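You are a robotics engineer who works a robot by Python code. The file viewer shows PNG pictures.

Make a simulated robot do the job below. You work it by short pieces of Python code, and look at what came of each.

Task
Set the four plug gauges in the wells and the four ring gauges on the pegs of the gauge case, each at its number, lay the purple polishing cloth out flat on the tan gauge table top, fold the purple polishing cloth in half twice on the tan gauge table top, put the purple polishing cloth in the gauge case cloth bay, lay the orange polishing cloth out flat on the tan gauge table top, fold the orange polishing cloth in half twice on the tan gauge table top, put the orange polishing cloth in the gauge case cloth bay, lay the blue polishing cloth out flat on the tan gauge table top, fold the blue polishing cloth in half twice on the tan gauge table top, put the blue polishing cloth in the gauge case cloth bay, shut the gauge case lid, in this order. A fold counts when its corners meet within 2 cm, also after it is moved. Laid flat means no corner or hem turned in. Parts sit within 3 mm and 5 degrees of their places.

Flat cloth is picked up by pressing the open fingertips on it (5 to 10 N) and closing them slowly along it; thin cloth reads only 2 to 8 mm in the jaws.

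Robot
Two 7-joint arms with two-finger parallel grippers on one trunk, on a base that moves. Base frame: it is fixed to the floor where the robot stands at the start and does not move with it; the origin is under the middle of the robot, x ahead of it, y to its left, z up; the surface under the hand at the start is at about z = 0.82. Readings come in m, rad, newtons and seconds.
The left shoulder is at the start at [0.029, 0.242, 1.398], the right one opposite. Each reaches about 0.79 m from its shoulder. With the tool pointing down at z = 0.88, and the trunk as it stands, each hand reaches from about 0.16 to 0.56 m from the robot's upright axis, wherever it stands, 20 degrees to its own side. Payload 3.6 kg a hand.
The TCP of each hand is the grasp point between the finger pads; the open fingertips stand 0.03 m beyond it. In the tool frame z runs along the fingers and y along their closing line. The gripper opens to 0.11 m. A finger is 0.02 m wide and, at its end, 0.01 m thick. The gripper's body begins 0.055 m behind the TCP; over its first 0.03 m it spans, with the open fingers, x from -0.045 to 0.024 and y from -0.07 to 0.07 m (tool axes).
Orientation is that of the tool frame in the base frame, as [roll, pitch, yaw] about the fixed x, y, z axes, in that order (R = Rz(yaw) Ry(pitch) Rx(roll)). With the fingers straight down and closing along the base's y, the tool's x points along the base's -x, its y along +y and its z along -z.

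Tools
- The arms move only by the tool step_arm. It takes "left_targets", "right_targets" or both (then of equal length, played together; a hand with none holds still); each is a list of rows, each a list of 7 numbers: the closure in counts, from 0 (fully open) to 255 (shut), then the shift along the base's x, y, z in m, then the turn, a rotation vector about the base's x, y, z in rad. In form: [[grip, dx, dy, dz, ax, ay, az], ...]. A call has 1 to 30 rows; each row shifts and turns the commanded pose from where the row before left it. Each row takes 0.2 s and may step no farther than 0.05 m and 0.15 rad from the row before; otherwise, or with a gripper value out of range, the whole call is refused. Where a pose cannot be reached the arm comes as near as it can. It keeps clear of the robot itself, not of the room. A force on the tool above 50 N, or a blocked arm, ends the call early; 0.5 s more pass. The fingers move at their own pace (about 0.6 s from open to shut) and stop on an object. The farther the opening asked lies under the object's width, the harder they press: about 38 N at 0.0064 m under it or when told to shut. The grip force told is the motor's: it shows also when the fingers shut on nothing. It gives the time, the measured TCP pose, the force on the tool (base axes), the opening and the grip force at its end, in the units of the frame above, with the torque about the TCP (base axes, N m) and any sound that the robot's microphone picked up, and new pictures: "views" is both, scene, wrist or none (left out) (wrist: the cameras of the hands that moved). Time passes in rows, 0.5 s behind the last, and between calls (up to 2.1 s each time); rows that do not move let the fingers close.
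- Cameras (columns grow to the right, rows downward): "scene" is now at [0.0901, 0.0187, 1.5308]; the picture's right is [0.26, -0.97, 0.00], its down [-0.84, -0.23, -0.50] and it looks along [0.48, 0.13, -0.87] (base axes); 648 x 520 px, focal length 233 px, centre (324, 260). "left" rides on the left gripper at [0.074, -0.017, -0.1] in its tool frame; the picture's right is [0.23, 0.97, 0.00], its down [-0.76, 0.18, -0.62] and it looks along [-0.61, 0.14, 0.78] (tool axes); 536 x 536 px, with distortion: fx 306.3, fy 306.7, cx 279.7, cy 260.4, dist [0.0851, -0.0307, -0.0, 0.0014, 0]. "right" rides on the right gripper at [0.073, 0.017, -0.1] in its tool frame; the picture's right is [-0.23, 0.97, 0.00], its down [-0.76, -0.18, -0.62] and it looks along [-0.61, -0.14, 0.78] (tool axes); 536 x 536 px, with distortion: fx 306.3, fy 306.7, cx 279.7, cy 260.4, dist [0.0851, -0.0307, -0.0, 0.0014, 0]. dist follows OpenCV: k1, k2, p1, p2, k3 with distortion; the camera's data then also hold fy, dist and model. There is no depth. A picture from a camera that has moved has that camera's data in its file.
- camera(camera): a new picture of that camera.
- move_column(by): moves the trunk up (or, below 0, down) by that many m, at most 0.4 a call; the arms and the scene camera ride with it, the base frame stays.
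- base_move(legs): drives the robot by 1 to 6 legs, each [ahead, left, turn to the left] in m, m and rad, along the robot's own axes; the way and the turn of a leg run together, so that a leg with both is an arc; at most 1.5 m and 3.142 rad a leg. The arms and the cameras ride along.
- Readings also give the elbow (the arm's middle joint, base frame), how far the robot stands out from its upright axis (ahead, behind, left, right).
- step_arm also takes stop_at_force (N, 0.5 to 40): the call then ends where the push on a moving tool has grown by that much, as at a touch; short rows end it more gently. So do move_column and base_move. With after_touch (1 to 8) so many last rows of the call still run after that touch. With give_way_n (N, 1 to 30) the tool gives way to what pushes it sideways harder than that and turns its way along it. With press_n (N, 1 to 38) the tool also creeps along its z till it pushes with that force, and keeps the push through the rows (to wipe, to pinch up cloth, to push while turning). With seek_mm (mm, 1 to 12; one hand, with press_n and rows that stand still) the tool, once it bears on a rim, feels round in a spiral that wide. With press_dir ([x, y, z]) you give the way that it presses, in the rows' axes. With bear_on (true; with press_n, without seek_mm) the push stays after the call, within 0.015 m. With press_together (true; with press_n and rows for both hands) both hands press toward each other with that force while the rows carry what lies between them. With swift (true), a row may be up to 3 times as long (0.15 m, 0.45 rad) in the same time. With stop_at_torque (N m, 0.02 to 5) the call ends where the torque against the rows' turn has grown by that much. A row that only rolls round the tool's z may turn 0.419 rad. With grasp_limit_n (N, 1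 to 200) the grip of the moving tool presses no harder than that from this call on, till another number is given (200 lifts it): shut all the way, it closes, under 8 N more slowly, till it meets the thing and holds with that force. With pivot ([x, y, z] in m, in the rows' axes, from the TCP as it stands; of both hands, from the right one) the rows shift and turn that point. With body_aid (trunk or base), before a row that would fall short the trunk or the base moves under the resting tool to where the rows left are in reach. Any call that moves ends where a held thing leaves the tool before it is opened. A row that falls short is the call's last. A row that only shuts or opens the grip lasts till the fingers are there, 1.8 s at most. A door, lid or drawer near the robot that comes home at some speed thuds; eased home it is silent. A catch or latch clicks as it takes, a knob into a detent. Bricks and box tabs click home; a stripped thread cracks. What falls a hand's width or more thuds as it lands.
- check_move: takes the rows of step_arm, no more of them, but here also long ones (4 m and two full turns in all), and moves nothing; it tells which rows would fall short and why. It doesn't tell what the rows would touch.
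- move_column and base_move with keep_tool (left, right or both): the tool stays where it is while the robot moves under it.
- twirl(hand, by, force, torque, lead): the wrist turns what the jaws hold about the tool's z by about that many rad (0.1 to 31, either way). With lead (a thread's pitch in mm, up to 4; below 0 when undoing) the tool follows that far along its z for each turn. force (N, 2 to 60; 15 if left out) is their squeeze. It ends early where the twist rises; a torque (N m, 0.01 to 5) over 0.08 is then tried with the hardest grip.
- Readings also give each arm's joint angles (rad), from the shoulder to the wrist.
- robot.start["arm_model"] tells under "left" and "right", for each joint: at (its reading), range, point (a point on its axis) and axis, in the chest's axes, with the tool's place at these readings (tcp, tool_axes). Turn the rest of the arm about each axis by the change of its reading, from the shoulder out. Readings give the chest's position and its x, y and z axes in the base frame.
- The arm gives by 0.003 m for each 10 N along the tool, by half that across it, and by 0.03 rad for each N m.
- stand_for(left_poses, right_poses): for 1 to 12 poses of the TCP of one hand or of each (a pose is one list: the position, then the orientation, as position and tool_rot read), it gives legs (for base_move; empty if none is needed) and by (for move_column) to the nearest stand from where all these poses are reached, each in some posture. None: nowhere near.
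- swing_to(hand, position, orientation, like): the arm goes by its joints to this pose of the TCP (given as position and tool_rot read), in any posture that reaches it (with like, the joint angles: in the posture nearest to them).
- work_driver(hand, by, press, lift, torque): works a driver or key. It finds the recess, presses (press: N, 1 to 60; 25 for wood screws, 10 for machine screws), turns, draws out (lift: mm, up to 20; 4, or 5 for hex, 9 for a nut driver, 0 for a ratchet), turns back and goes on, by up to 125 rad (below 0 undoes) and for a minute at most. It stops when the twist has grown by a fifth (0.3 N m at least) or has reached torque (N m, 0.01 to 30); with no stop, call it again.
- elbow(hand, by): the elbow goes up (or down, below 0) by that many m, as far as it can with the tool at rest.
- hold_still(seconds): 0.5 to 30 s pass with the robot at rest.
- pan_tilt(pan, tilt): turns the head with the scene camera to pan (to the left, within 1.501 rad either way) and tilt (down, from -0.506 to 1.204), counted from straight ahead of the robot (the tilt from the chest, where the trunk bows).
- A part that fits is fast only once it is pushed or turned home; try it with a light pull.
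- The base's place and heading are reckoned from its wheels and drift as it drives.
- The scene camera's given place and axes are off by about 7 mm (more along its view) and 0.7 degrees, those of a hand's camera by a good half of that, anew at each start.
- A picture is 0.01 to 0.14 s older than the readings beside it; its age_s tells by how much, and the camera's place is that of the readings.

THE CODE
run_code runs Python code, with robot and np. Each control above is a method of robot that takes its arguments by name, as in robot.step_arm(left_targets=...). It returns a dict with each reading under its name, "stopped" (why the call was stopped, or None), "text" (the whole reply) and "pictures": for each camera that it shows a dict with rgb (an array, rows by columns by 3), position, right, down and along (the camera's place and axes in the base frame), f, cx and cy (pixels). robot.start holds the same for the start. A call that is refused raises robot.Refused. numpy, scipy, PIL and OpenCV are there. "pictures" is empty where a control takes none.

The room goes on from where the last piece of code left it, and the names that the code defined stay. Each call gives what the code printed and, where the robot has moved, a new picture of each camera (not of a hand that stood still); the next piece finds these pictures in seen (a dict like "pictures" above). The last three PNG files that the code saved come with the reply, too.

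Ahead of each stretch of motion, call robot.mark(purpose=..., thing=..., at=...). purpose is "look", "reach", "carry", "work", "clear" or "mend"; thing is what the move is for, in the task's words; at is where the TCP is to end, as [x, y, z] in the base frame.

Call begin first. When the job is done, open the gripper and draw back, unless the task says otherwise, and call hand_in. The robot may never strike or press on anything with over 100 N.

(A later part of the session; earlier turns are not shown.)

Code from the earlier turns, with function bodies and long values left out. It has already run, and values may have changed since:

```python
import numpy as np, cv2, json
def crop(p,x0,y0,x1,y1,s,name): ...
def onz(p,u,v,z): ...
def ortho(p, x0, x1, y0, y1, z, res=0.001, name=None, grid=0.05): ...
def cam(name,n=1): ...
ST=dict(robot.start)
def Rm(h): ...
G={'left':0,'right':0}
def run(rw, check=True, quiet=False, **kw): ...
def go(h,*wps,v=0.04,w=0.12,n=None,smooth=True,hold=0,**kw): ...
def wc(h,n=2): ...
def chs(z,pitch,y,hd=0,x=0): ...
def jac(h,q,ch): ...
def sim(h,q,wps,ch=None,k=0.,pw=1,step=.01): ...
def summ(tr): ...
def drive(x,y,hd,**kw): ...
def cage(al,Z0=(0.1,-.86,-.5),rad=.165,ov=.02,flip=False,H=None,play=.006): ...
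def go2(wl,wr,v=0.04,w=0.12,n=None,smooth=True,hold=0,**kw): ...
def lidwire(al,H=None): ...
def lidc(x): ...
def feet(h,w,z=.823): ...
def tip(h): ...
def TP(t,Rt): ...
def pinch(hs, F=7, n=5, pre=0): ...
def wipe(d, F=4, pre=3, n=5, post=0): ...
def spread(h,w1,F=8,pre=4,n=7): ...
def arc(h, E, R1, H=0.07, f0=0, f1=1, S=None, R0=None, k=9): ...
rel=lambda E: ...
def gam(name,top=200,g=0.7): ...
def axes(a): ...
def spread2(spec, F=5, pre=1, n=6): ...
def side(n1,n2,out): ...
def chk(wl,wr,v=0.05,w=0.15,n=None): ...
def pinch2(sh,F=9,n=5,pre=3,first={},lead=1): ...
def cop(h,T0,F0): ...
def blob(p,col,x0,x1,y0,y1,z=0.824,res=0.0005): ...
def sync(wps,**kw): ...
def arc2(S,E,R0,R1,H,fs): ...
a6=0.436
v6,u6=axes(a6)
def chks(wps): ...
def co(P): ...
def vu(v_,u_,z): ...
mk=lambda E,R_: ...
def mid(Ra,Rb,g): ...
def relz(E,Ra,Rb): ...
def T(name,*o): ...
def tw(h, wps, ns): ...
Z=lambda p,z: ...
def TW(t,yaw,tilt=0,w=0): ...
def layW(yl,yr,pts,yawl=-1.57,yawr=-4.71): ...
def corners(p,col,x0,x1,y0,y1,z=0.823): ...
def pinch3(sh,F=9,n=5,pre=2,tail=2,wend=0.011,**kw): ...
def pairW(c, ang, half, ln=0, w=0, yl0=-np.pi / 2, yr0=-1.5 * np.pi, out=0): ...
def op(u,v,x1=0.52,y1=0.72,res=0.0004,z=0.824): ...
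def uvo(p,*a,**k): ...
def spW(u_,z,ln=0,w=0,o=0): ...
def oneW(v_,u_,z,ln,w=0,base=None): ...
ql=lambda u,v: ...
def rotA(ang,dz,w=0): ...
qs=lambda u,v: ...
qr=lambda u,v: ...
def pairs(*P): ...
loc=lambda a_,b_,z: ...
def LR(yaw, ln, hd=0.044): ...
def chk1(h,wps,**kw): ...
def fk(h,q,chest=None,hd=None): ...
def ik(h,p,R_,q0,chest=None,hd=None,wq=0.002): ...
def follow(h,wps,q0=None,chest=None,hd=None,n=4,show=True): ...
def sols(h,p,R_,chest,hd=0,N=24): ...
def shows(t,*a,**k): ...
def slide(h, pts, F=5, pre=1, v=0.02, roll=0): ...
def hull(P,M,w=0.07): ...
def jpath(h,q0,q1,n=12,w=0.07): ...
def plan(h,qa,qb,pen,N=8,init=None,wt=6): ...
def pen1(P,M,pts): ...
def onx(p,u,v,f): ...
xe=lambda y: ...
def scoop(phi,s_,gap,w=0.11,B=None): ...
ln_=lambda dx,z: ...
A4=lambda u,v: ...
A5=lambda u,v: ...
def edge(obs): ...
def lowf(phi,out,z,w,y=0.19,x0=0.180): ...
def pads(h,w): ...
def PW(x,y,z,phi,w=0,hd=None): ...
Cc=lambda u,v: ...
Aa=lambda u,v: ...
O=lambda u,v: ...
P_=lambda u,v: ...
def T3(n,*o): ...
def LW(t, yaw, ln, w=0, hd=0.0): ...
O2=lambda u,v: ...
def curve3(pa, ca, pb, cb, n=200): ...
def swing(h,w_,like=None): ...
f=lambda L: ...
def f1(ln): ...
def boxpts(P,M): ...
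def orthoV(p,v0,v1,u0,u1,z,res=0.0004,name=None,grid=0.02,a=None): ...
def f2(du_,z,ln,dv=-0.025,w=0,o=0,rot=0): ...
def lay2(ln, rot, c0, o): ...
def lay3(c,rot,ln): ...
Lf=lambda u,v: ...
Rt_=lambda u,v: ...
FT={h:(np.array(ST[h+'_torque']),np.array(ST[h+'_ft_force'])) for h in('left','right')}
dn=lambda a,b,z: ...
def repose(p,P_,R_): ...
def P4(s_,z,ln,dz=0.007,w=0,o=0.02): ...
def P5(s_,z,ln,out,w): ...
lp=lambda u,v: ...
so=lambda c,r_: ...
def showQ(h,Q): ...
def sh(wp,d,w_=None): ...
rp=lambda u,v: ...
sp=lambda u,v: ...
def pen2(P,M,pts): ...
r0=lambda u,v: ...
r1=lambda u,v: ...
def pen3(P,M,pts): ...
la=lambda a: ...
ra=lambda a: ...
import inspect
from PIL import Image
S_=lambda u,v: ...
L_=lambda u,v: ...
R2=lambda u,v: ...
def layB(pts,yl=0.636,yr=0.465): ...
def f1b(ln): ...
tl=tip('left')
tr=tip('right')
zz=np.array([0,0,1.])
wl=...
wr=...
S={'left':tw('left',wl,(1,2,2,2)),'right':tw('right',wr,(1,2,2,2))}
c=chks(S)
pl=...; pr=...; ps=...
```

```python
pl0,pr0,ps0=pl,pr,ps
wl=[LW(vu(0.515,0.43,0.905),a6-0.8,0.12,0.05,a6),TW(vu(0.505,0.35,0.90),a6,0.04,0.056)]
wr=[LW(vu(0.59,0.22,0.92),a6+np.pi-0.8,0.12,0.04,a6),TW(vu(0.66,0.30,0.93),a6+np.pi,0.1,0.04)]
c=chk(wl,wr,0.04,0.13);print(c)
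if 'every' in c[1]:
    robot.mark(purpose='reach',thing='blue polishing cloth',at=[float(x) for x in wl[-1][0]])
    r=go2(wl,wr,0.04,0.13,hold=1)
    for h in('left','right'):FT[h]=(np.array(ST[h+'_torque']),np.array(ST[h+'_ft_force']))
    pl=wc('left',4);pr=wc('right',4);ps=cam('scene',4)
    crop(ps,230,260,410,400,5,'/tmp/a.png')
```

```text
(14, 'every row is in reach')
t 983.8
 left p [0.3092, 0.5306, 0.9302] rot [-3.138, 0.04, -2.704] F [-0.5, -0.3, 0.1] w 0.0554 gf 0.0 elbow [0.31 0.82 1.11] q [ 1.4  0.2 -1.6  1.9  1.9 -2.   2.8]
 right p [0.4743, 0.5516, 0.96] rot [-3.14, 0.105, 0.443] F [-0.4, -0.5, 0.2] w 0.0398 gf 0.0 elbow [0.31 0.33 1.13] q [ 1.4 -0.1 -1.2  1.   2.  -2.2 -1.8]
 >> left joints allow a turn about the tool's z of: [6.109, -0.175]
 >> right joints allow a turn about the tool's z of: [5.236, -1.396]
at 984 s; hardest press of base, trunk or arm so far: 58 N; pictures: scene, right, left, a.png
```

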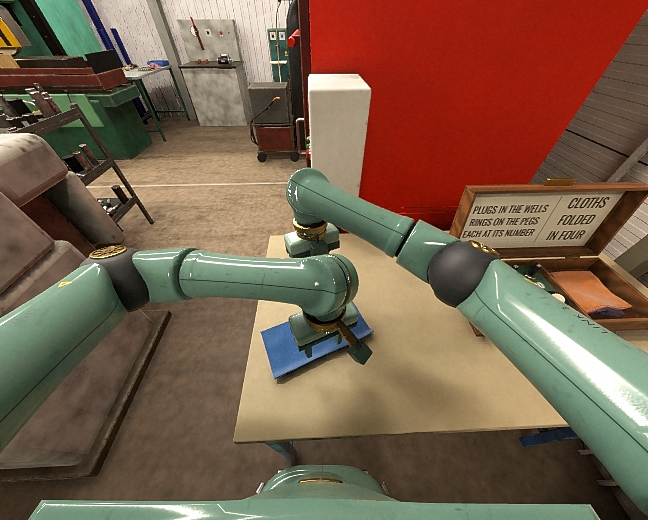

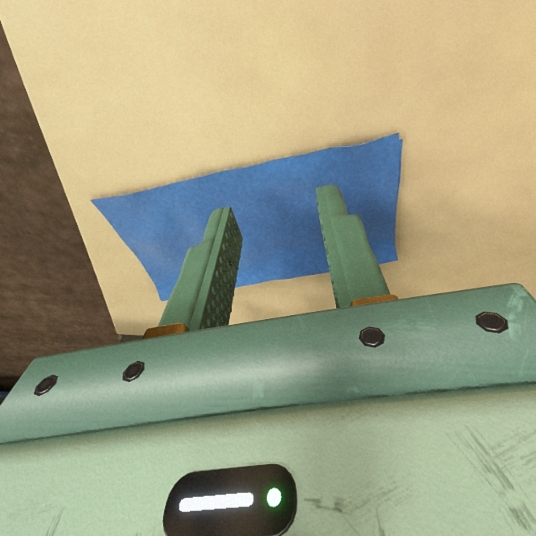

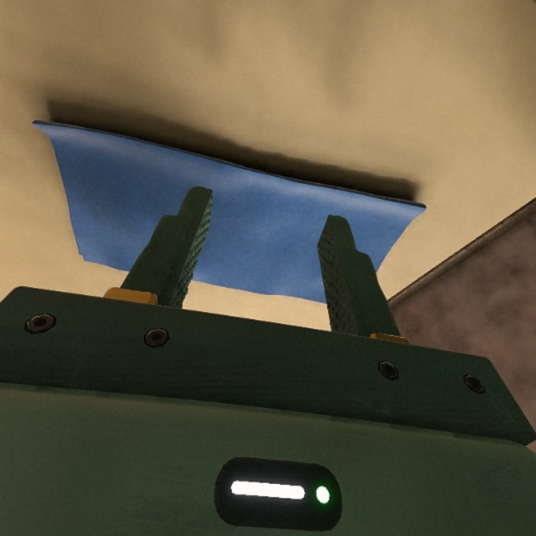

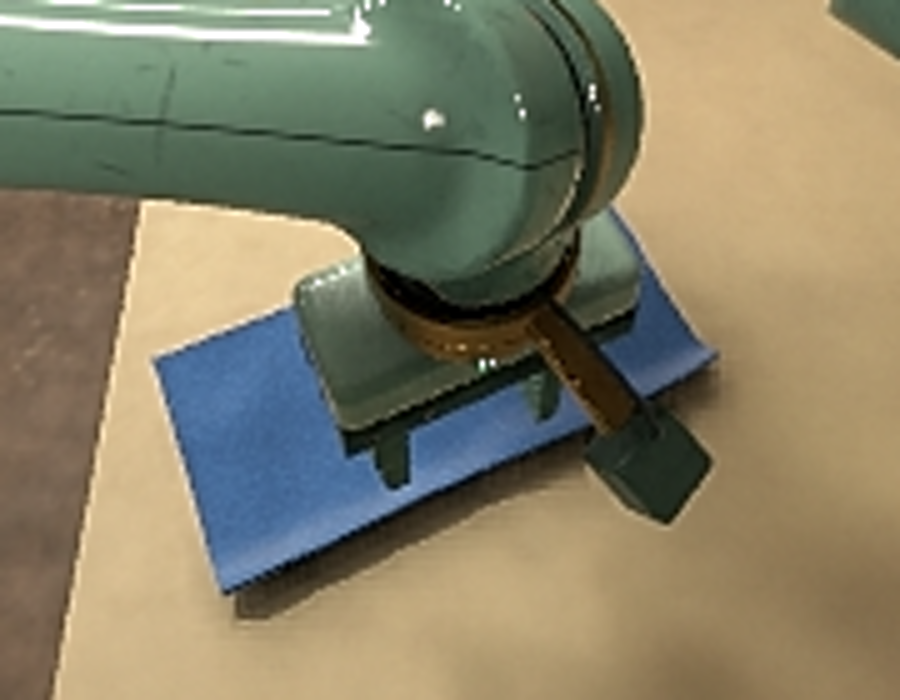

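```python
def tiles(items,name,r=20,s=12):
    ims=[]
    for p,u,v in items:
        im=cv2.copyMakeBorder(p['rgb'],r,r,r,r,cv2.BORDER_CONSTANT)[v:v+2*r,u:u+2*r]
        ims.append(cv2.resize(im,None,fx=s,fy=s,interpolation=cv2.INTER_CUBIC))
    rowsI=[np.hstack(ims[i:i+2]) for i in range(0,len(ims),2)]
    Image.fromarray(np.vstack(rowsI)).save(name);gam(name,220,0.8)
tiles([(pl,40,125),(pl,420,208),(pl,82,255),(pl,326,300)],'/tmp/a.png')
tiles([(pr,97,203),(pr,398,137),(pr,163,295),(pr,396,258)],'/tmp/b.png')
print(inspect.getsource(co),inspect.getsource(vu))
```

```text
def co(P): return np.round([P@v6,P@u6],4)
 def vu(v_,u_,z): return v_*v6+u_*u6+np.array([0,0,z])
at 984 s; hardest press of base, trunk or arm so far: 58 N; pictures: a.png, b.png
```

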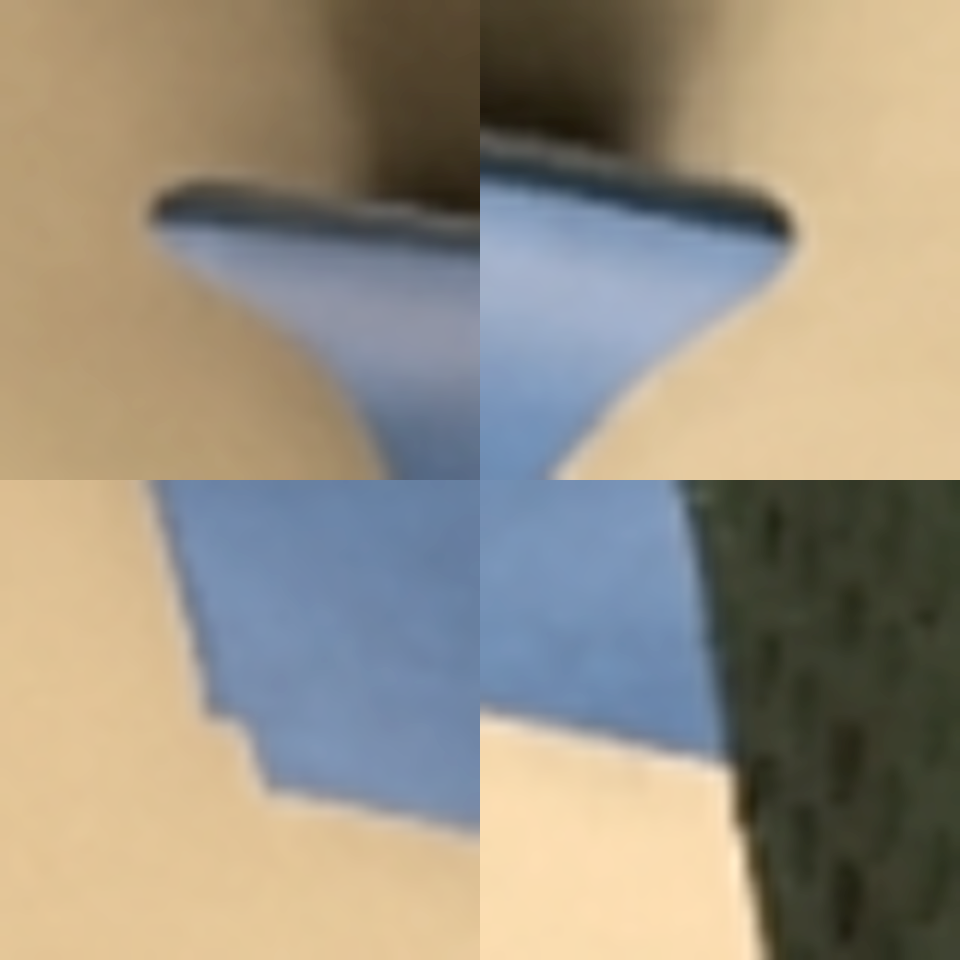

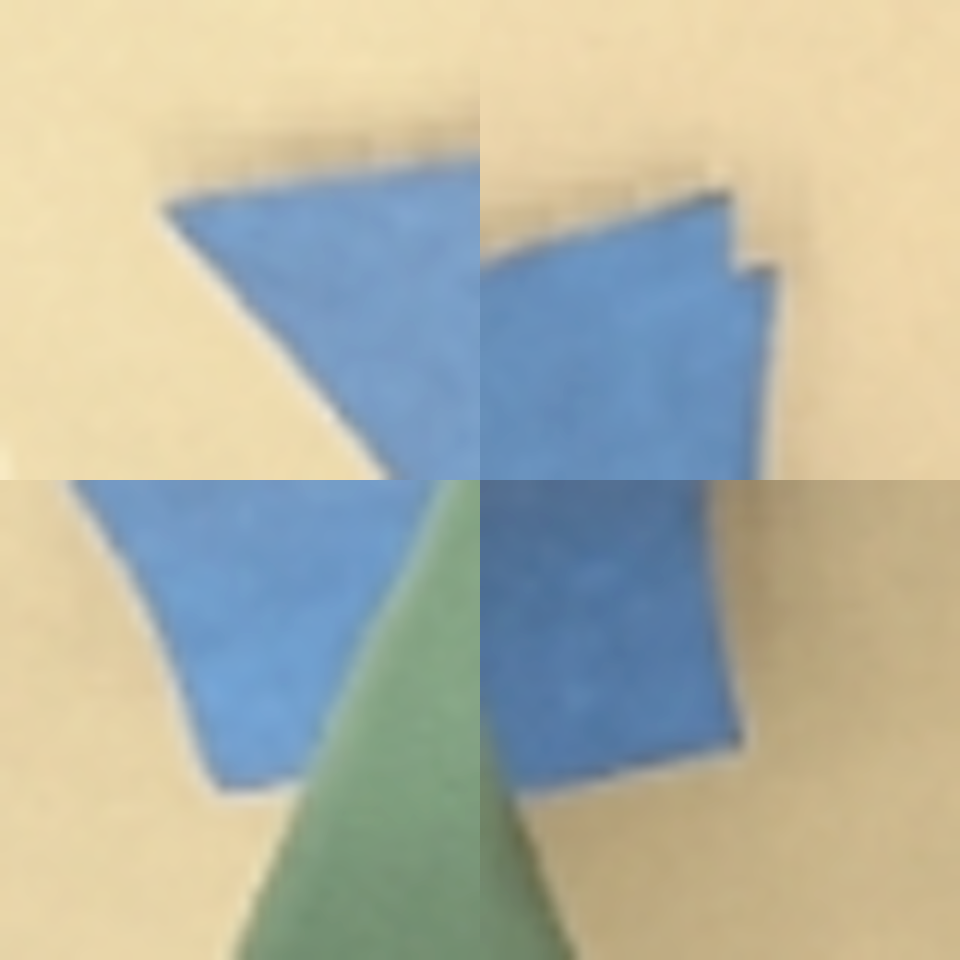

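```python
def tp(p,u0,v0_,x,y,r=20,s=12): return (p,u0-r+((x%(2*r*s))+.5)/s-.5,v0_-r+((y%(2*r*s))+.5)/s-.5)
MR=T3('lipR',tp(pl,40,125,148,220),tp(pr,396,258,742,745));print(co(MR))
ML=T3('lipL',tp(pl,420,208,795,238),tp(pr,163,295,222,790));print(co(ML))
C1=T3('C top',tp(pl,82,255,270,792),tp(pr,398,137,730,190));print(co(C1))
B1=T3('B bot',tp(pl,82,255,208,715),tp(pr,398,137,778,268));print(co(B1))
D1=onz(*tp(pr,97,203,162,206),0.825);print(D1,co(D1))
for nm,o in(('C',tp(pr,398,137,730,190)),('B',tp(pr,398,137,778,268))): print(nm,co(onz(*o,0.824)))
orthoV(pl,0.48,0.66,0.19,0.49,0.824,0.0003,'/tmp/a.png');orthoV(pr,0.48,0.66,0.19,0.49,0.824,0.0003,'/tmp/b.png')
```

```text
lipR [0.3769 0.4093 0.8383] [0.0013, 0.0013]
[0.5145 0.2119]
lipL [0.2685 0.6361 0.8362] [0.0013, 0.0013]
[0.512  0.4632]
C top [0.4853 0.4609 0.8241] [0.0015, 0.0015]
[0.6345 0.2128]
B bot [0.4813 0.4553 0.8235] [0.0014, 0.0014]
[0.6285 0.2095]
[0.38   0.6906 0.825 ] [0.6362 0.4655]
C [0.635  0.2143]
B [0.6294 0.2111]
at 984 s; hardest press of base, trunk or arm so far: 58 N; pictures: a.png, b.png
```

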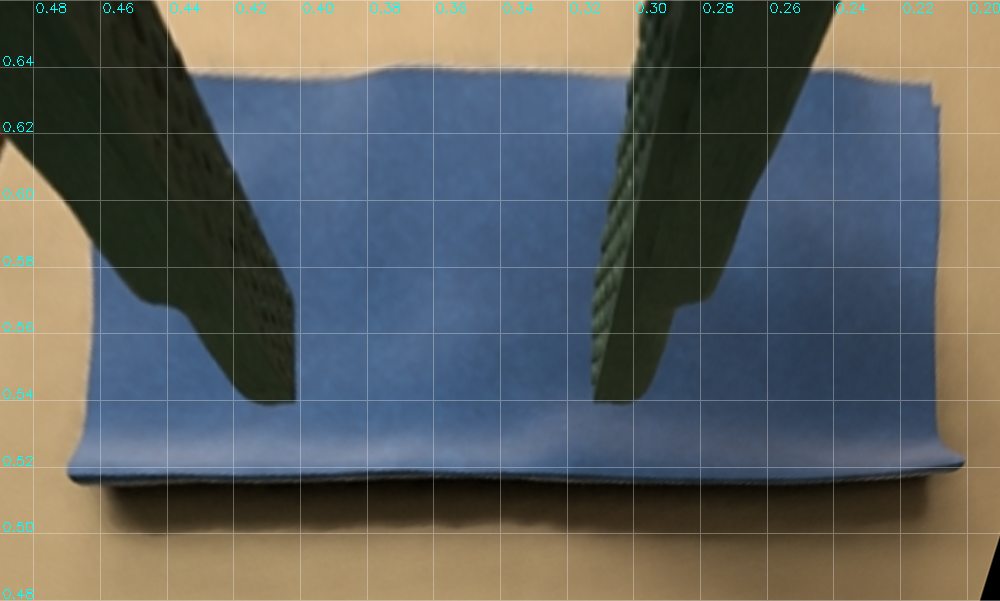

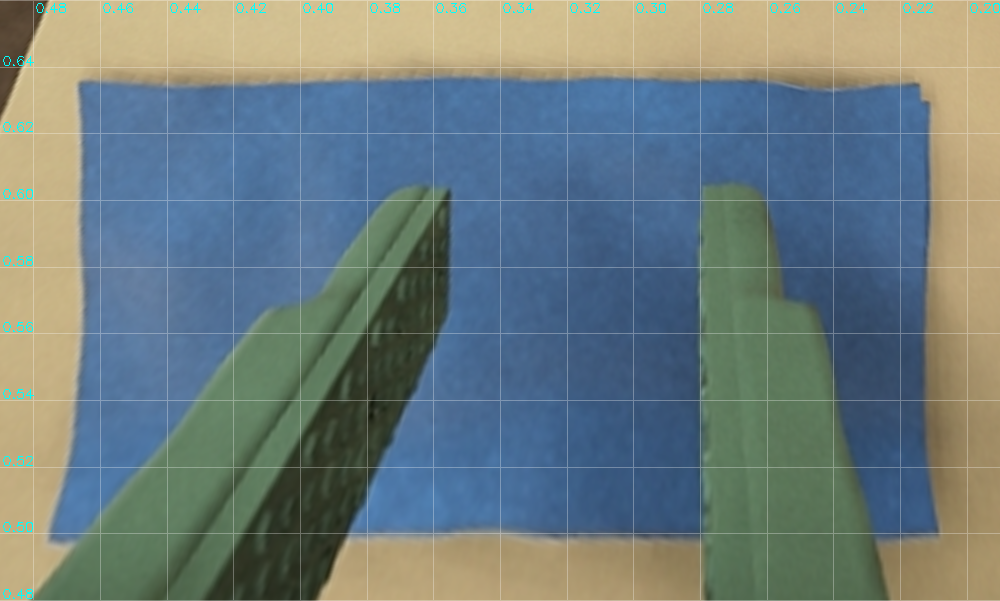

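```python
crop(pl0,215,180,385,235,7,'/tmp/a.png');gam('/tmp/a.png',200,0.7)
orthoV(pl0,0.50,0.65,0.44,0.49,0.823,0.00012,'/tmp/b.png',0.01)
im=Image.open('/tmp/b.png').rotate(90,expand=True);im.save('/tmp/b.png');gam('/tmp/b.png',200,0.7)
ortho(ps,0.24,0.42,0.6,0.72,0.823,0.0002,'/tmp/c.png',0)
```

```text
at 984 s; hardest press of base, trunk or arm so far: 58 N; pictures: a.png, b.png, c.png
```

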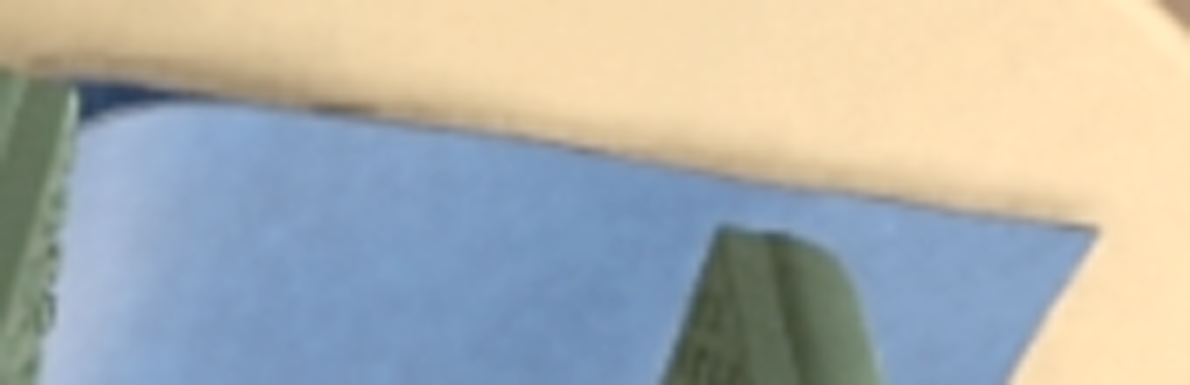

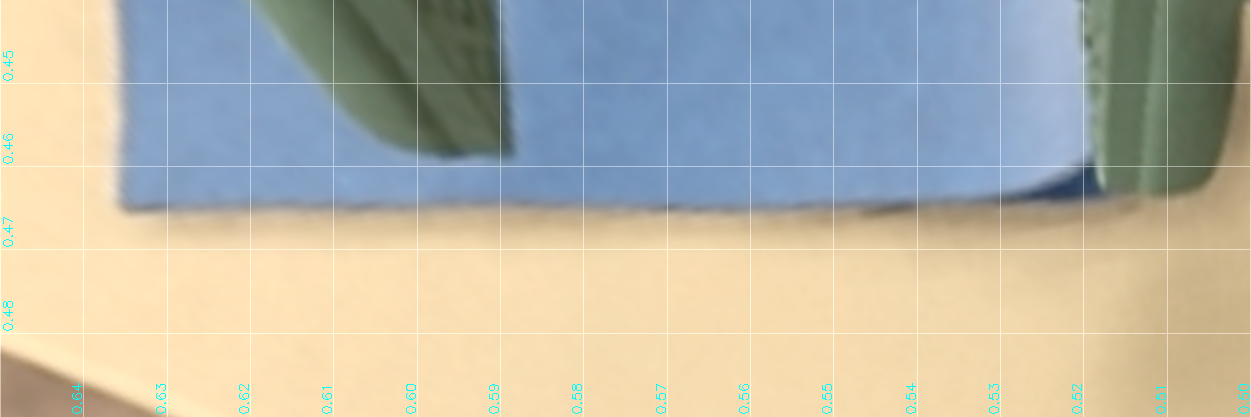

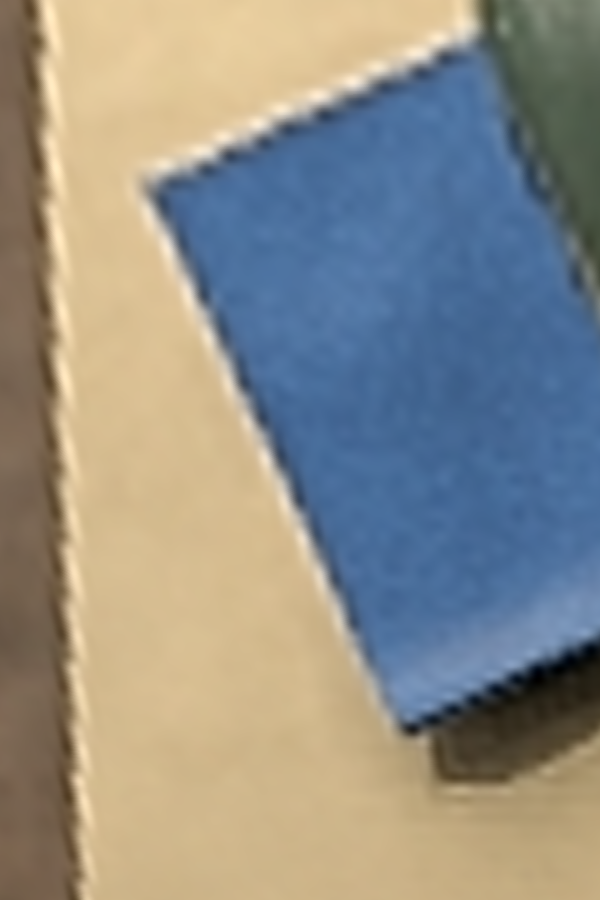

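```python
wl=[TW(vu(0.5225,0.340,0.848),a6,0.04,0.056),TW(vu(0.5225,0.340,0.829),a6,0.04,0.056)]
robot.mark(purpose='reach',thing='blue polishing cloth',at=[float(x) for x in wl[-1][0]])
r=sync({'left':tw('left',wl,(3,3))},quiet=True)
r=run({'left':[[G['left'],0,0,0,0,0,0]]*3},press_n=9)
print(co(tip('left')),tip('left'),cop('left',*FT['left']))
pl=wc('left',3);pr=wc('right',3)
orthoV(pl,0.48,0.66,0.19,0.49,0.824,0.0003,'/tmp/a.png');orthoV(pr,0.48,0.66,0.19,0.49,0.824,0.0003,'/tmp/b.png')
```

```text
t 986.3
 left p [0.3293, 0.5284, 0.8533] rot [-3.14, 0.04, -2.707] F [-0.8, 1.3, 9.5] w 0.0554 gf 0.1 elbow [0.29 0.81 1.06] q [ 1.2  0.2 -1.6  1.8  1.6 -1.9  2.6]
 right p [0.4734, 0.5519, 0.9605] rot [3.141, 0.103, 0.441] F [-0.3, -0.7, 0.2] w 0.0398 gf 0.1 elbow [0.31 0.33 1.13] q [ 1.4 -0.  -1.2  1.   2.  -2.2 -1.8]
 >> left joints allow a turn about the tool's z of: [5.585, -0.349]
[0.5228 0.3398] [0.3304 0.5289 0.8233] (array([0.0136, 0.0166]), array([-0.8,  1.6, -9.4]))
at 986 s; hardest press of base, trunk or arm so far: 58 N; pictures: scene, left, a.png, b.png
```

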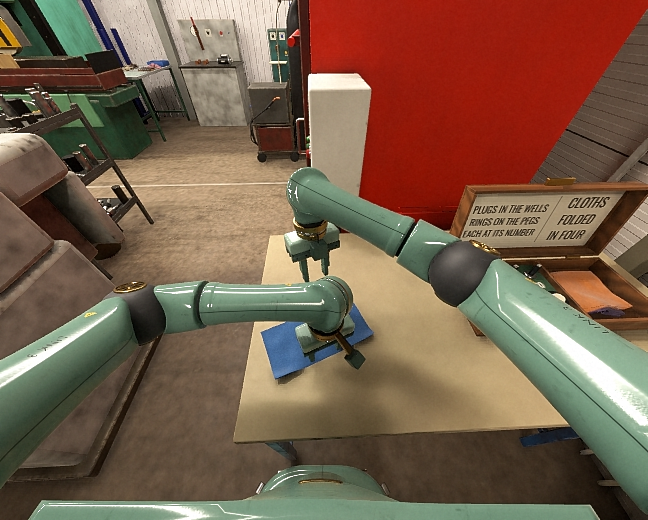

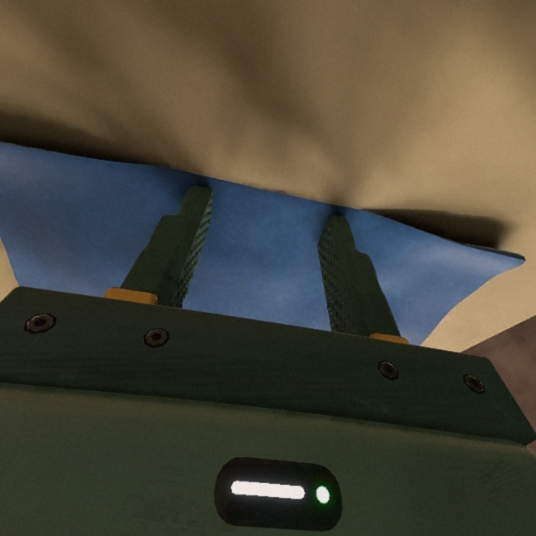

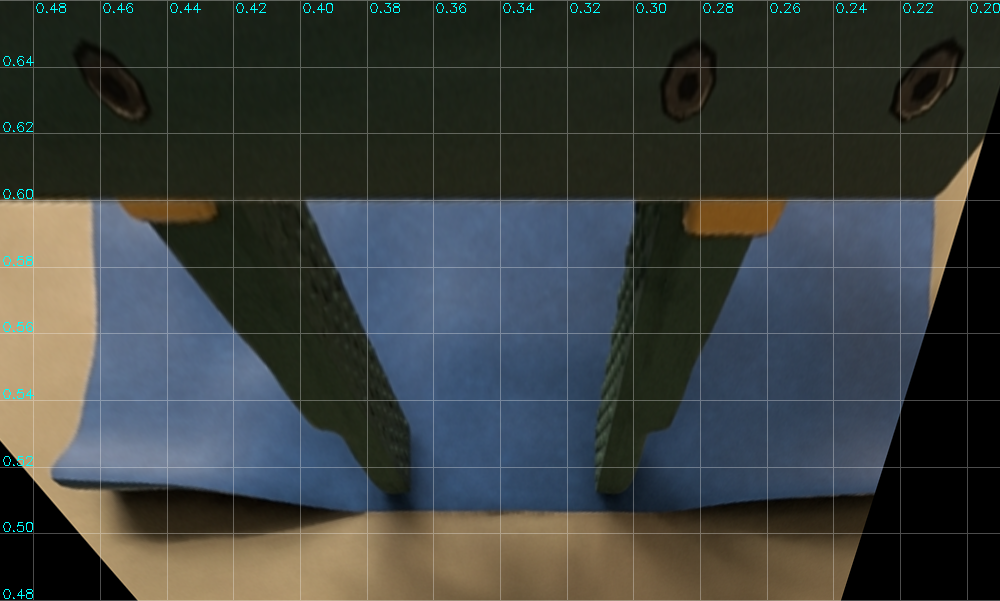

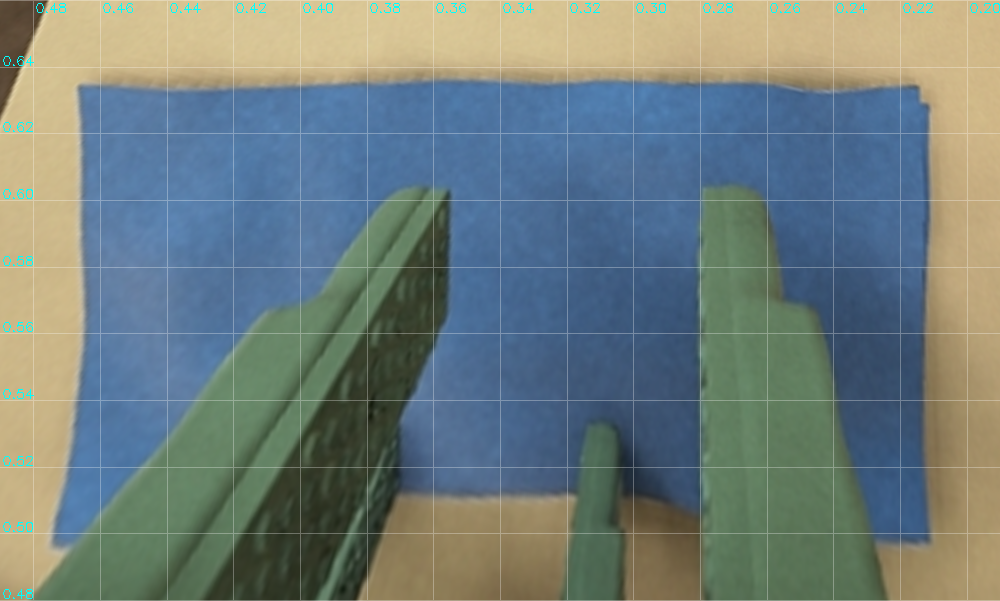

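```python
rv=Rm('left').apply([-0.006,0,0])
r=run({'left':[[G['left'],0,0,0,*map(float,rv)],[G['left'],0,0,0,0,0,0]]},press_n=9,quiet=True)
c=cop('left',*FT['left']);print(c)
if abs(c[0][1])<0.01:
    r=pinch3({'left':(0,0)},F=9,n=6,pre=1)
    print(co(tip('left')))
    pl=wc('left',3);pr=wc('right',3)
    orthoV(pl,0.48,0.66,0.19,0.49,0.824,0.0003,'/tmp/a.png');orthoV(pr,0.48,0.66,0.19,0.49,0.824,0.0003,'/tmp/b.png')
```

```text
(array([ 0.0027, -0.0298]), array([-1.3,  2.3, -9.1]))
at 987 s; hardest press of base, trunk or arm so far: 58 N; pictures: scene
```

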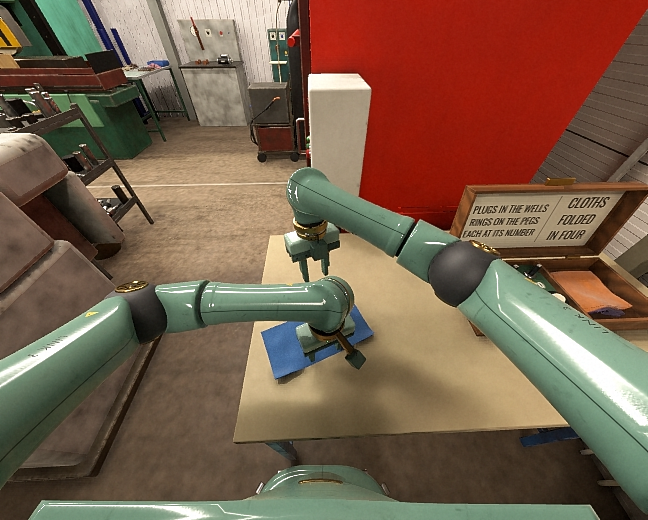

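```python
rv=Rm('left').apply([0.004,0,0])
r=run({'left':[[G['left'],0,0,0,*map(float,rv)],[G['left'],0,0,0,0,0,0]]},press_n=9,quiet=True)
c=cop('left',*FT['left']);print(c,ST['left_tool_rot'])
if abs(c[0][1])<0.011:
    r=pinch3({'left':(0,0)},F=9,n=6,pre=1)
    print(co(tip('left')))
    pl=wc('left',3);pr=wc('right',3)
    orthoV(pl,0.48,0.66,0.19,0.49,0.824,0.0003,'/tmp/a.png');orthoV(pr,0.48,0.66,0.19,0.49,0.824,0.0003,'/tmp/b.png')
```

```text
(array([ 0.0001, -0.0092]), array([ 0.2,  0.6, -8.6])) [3.14, 0.035, -2.709]
t 995.1
 left p [0.3293, 0.5278, 0.8532] rot [-3.14, 0.04, -2.702] F [1.5, 0.7, 10.7] w 0.0039 gf 10.1 elbow [0.29 0.81 1.06] q [ 1.2  0.2 -1.6  1.8  1.6 -1.9  2.6]
 right p [0.4736, 0.552, 0.9604] rot [3.141, 0.103, 0.441] F [-0.2, -0.3, 0.3] w 0.0398 gf 0.0 elbow [0.31 0.33 1.13] q [ 1.4 -0.  -1.2  1.   2.  -2.2 -1.8]
 >> left joints allow a turn about the tool's z of: [5.585, -0.349]
[0.5226 0.3393]
at 995 s; hardest press of base, trunk or arm so far: 58 N; pictures: scene, left, a.png, b.png
```

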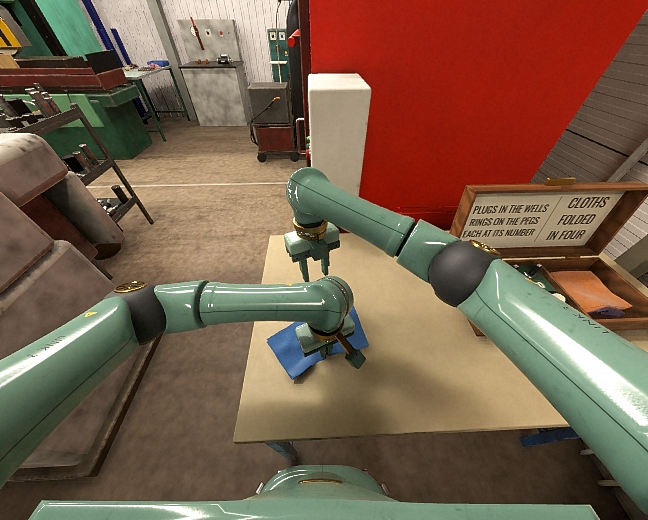

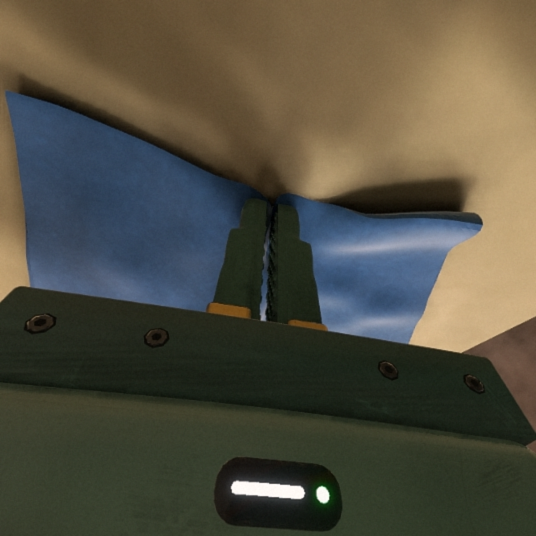

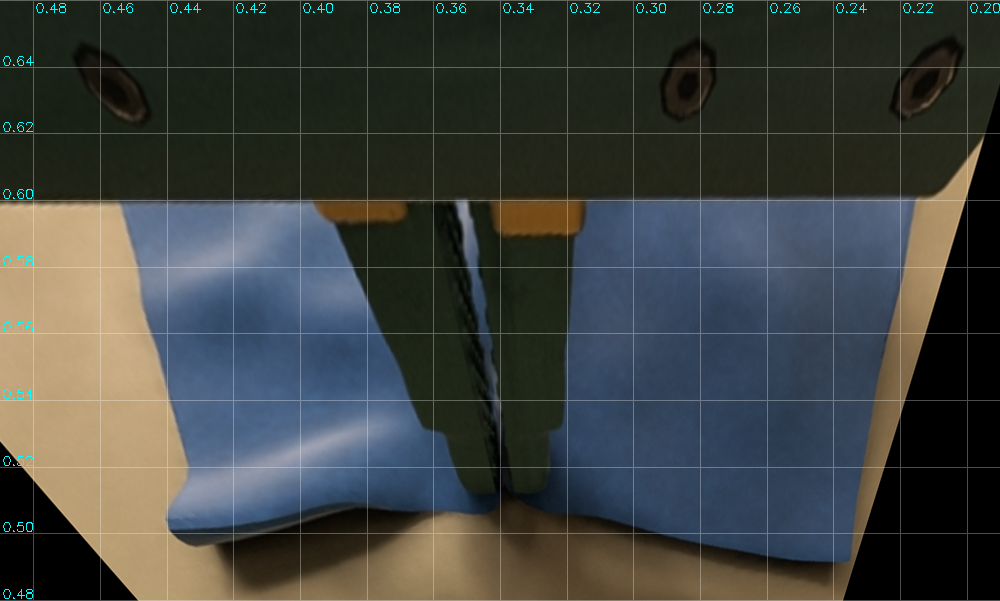

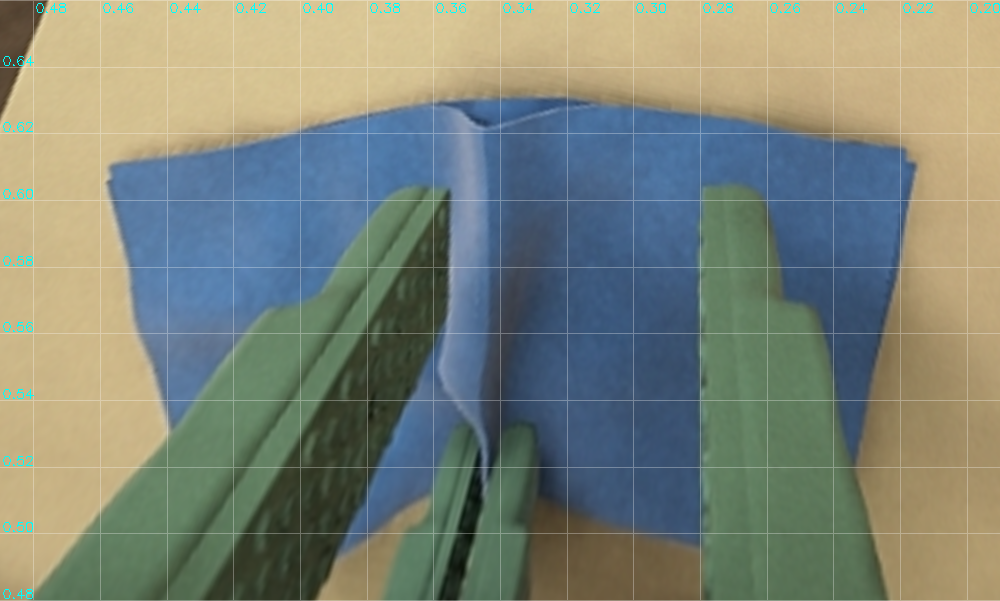

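```python
tl=tip('left')
wl=[TW(tl+[0,0,0.02],a6,0.24,0)]
robot.mark(purpose='work',thing='blue polishing cloth',at=[float(x) for x in wl[-1][0]])
r=go('left',*wl,v=0.008,w=0.06,hold=1)
print(co(tip('left')),tip('left'))
pl=wc('left',3);pr=wc('right',4)
crop(pr,80,110,420,330,3,'/tmp/a.png');gam('/tmp/a.png',220,0.9);orthoV(pr,0.48,0.66,0.19,0.49,0.824,0.0003,'/tmp/b.png')
```

```text
t 996.4
 left p [0.3247, 0.5261, 0.8685] rot [3.135, 0.235, -2.709] F [-0.2, -0.2, -0.6] w 0.0039 gf 10.3 elbow [0.3  0.79 1.08] q [ 1.3  0.2 -1.7  1.8  1.6 -2.   2.8]
 right p [0.4742, 0.5509, 0.9602] rot [3.141, 0.103, 0.441] F [-0.4, -0.1, 0.4] w 0.0398 gf 0.0 elbow [0.31 0.33 1.13] q [ 1.4 -0.  -1.2  1.   2.  -2.2 -1.8]
 >> left joints allow a turn about the tool's z of: [5.76, -0.175]
[0.5235 0.3399] [0.331  0.5292 0.8393]
at 996 s; hardest press of base, trunk or arm so far: 58 N; pictures: scene, left, a.png, b.png
```

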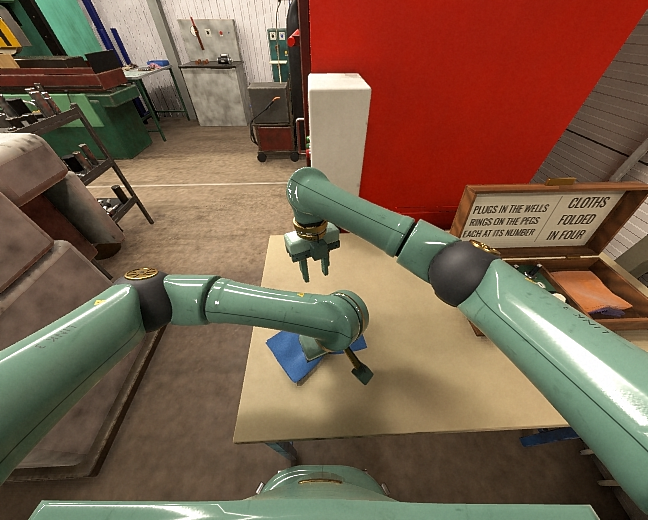

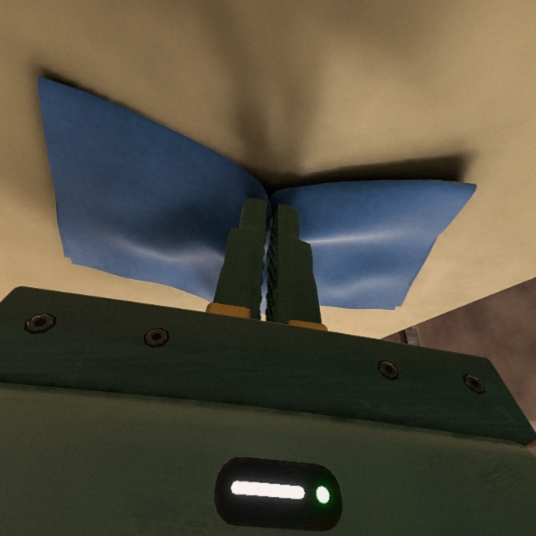

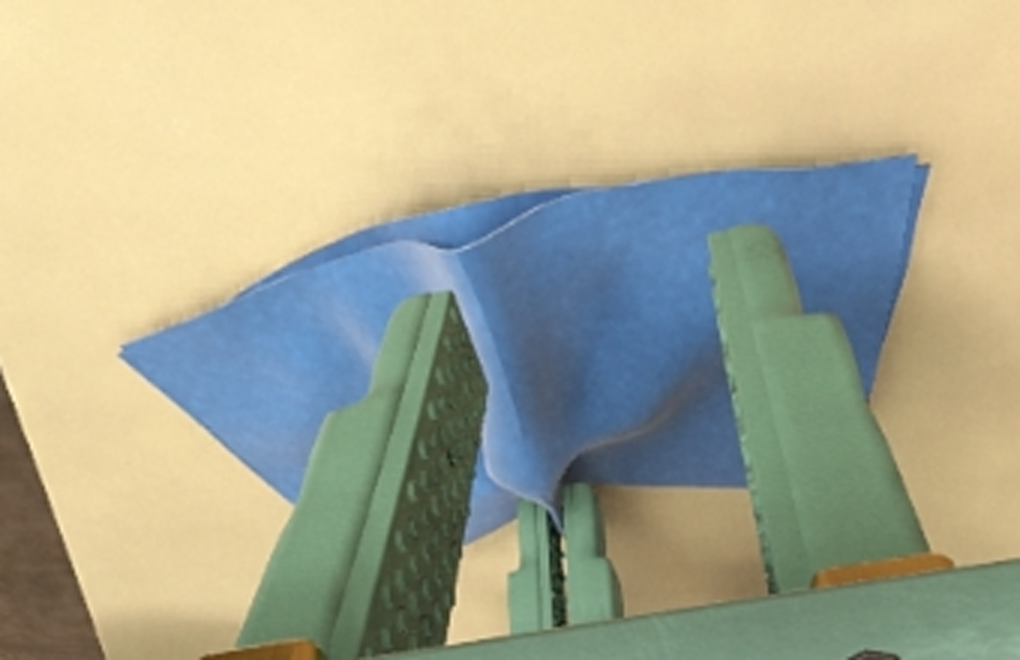

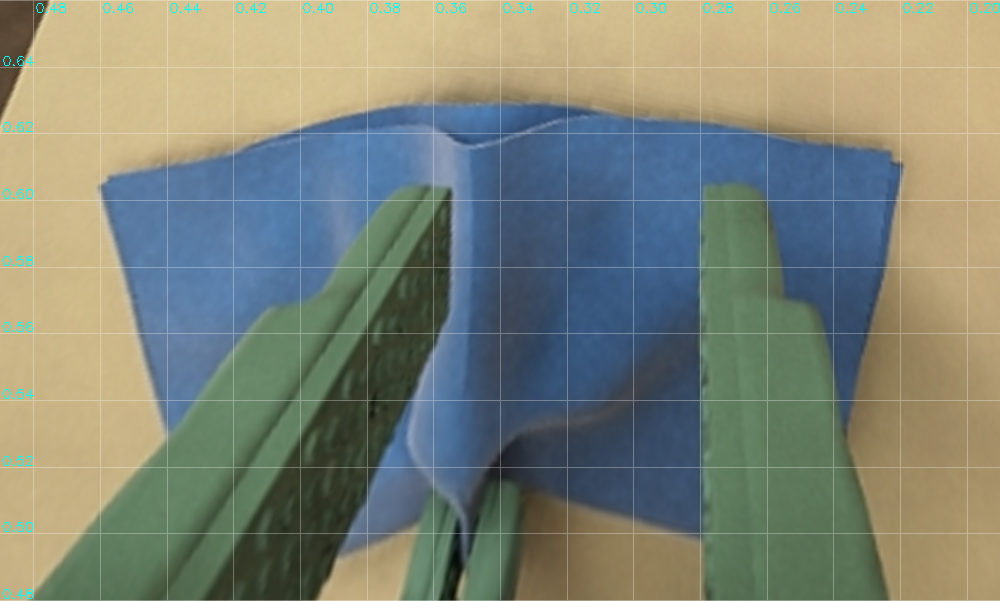

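```python
tl=tip('left')
wl=[TW(tl+[0,0,0.02],a6,0.32,0)]
print(chks({'left':tw('left',wl,(3,))}))
r=go('left',*wl,v=0.008,w=0.06,hold=1)
print(co(tip('left')),tip('left'))
pl=wc('left',3);pr=wc('right',4)
crop(pr,80,110,420,330,3,'/tmp/a.png');gam('/tmp/a.png',220,0.9);orthoV(pr,0.48,0.66,0.19,0.49,0.824,0.0003,'/tmp/b.png')
```

```text
every row is in reach
t 997.6
 left p [0.3218, 0.5253, 0.8877] rot [-3.138, 0.324, -2.705] F [0.2, -0.7, -0.6] w 0.0039 gf 10.5 elbow [0.31 0.79 1.1 ] q [ 1.3  0.1 -1.7  1.9  1.6 -2.1  3. ]
 right p [0.4741, 0.5511, 0.9602] rot [3.141, 0.103, 0.441] F [-0.5, -0.4, 0.3] w 0.0398 gf 0.1 elbow [0.31 0.33 1.13] q [ 1.4 -0.  -1.2  1.   2.  -2.2 -1.8]
 >> left joints allow a turn about the tool's z of: [5.934, 0.0]
[0.5231 0.3402] [0.3305 0.5292 0.8593]
at 998 s; hardest press of base, trunk or arm so far: 58 N; pictures: scene, left, a.png, b.png
```

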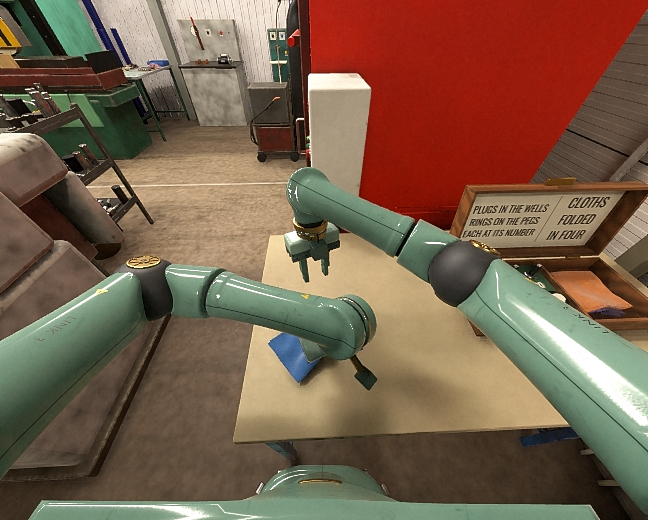

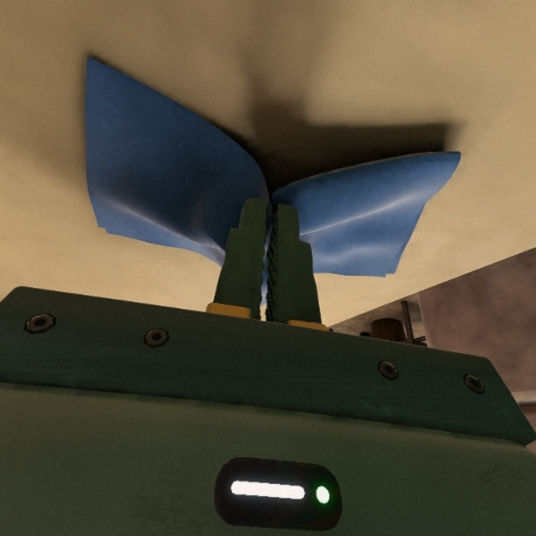

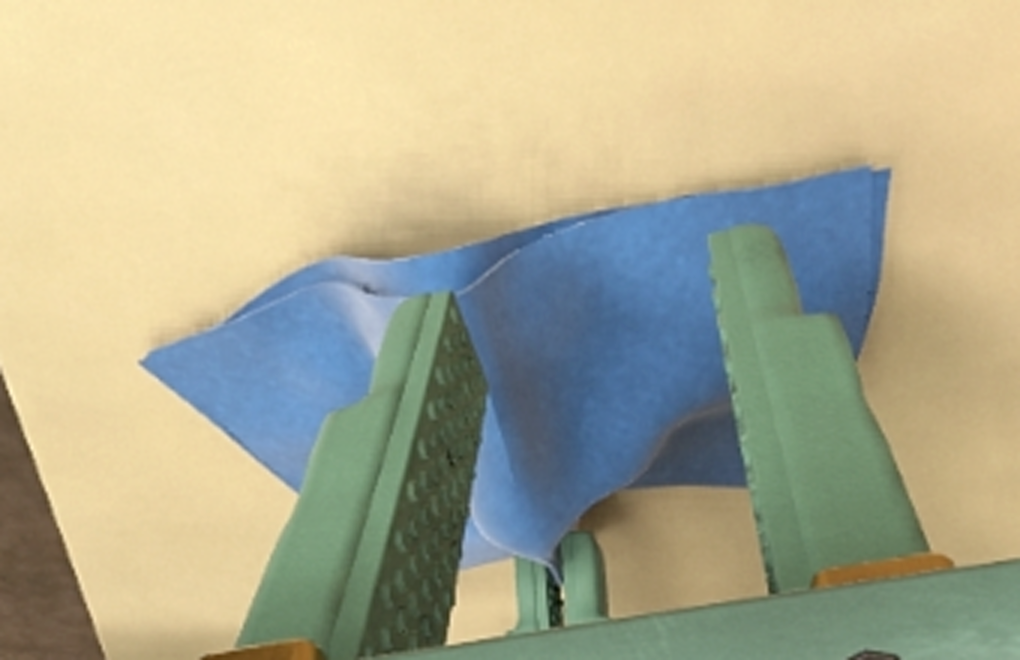

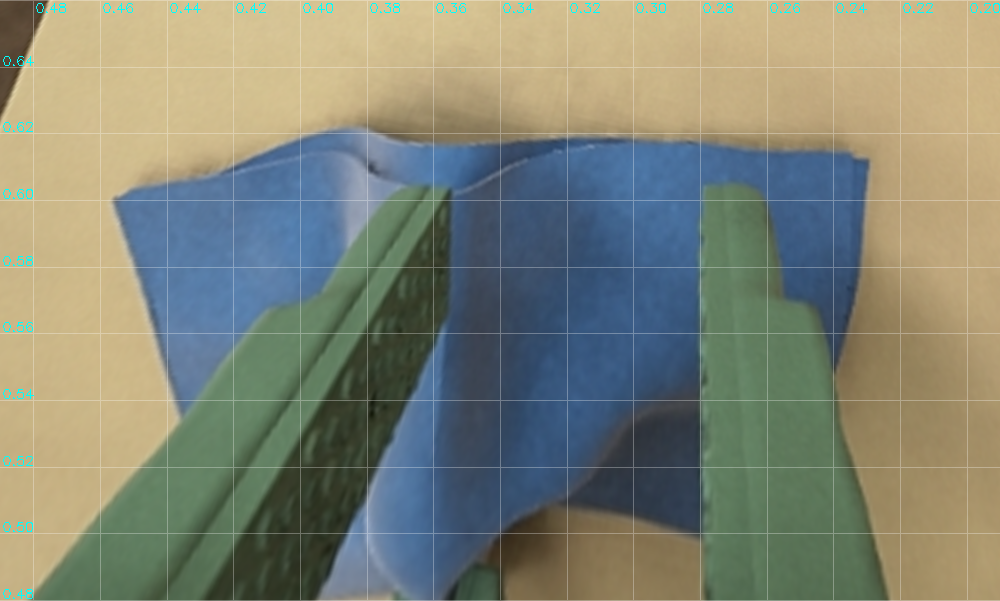

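```python
prA=pr
wr=[TW(vu(0.63,0.343,0.885),a6+np.pi,0.1,0.06)]
print(chks({'right':tw('right',wr,(4,))}))
robot.mark(purpose='reach',thing='blue polishing cloth',at=[float(x) for x in TW(vu(0.615,0.343,0.835),a6+np.pi,0.1,0.06)[0]])
r=go('right',*wr,v=0.025,hold=1)
print(co(tip('right')),tip('right'))
pr=wc('right',4)
crop(pr,120,130,420,330,3,'/tmp/a.png');gam('/tmp/a.png',220,0.9);orthoV(pr,0.52,0.66,0.19,0.49,0.824,0.0003,'/tmp/b.png')
print(co(prA['position']),prA['position'],co(pr['position']),pr['position'])
```

```text
every row is in reach
t 999.4
 left p [0.3217, 0.5254, 0.8875] rot [-3.138, 0.323, -2.705] F [0.0, -0.4, -0.6] w 0.0039 gf 10.0 elbow [0.31 0.79 1.1 ] q [ 1.3  0.1 -1.7  1.9  1.6 -2.1  3. ]
 right p [0.4286, 0.5794, 0.9147] rot [-3.135, 0.101, 0.433] F [0.0, -0.3, 0.1] w 0.0606 gf 0.1 elbow [0.3  0.34 1.09] q [ 1.3 -0.1 -1.3  1.2  1.9 -2.2 -1.7]
 >> right joints allow a turn about the tool's z of: [5.236, -1.396]
[0.6302 0.3444] [0.4258 0.5783 0.8849]
[0.7459 0.2833] [0.5565 0.5718 1.052 ] [0.716  0.3264] [0.5112 0.5983 1.0068]
at 999 s; hardest press of base, trunk or arm so far: 58 N; pictures: scene, right, a.png, b.png
```

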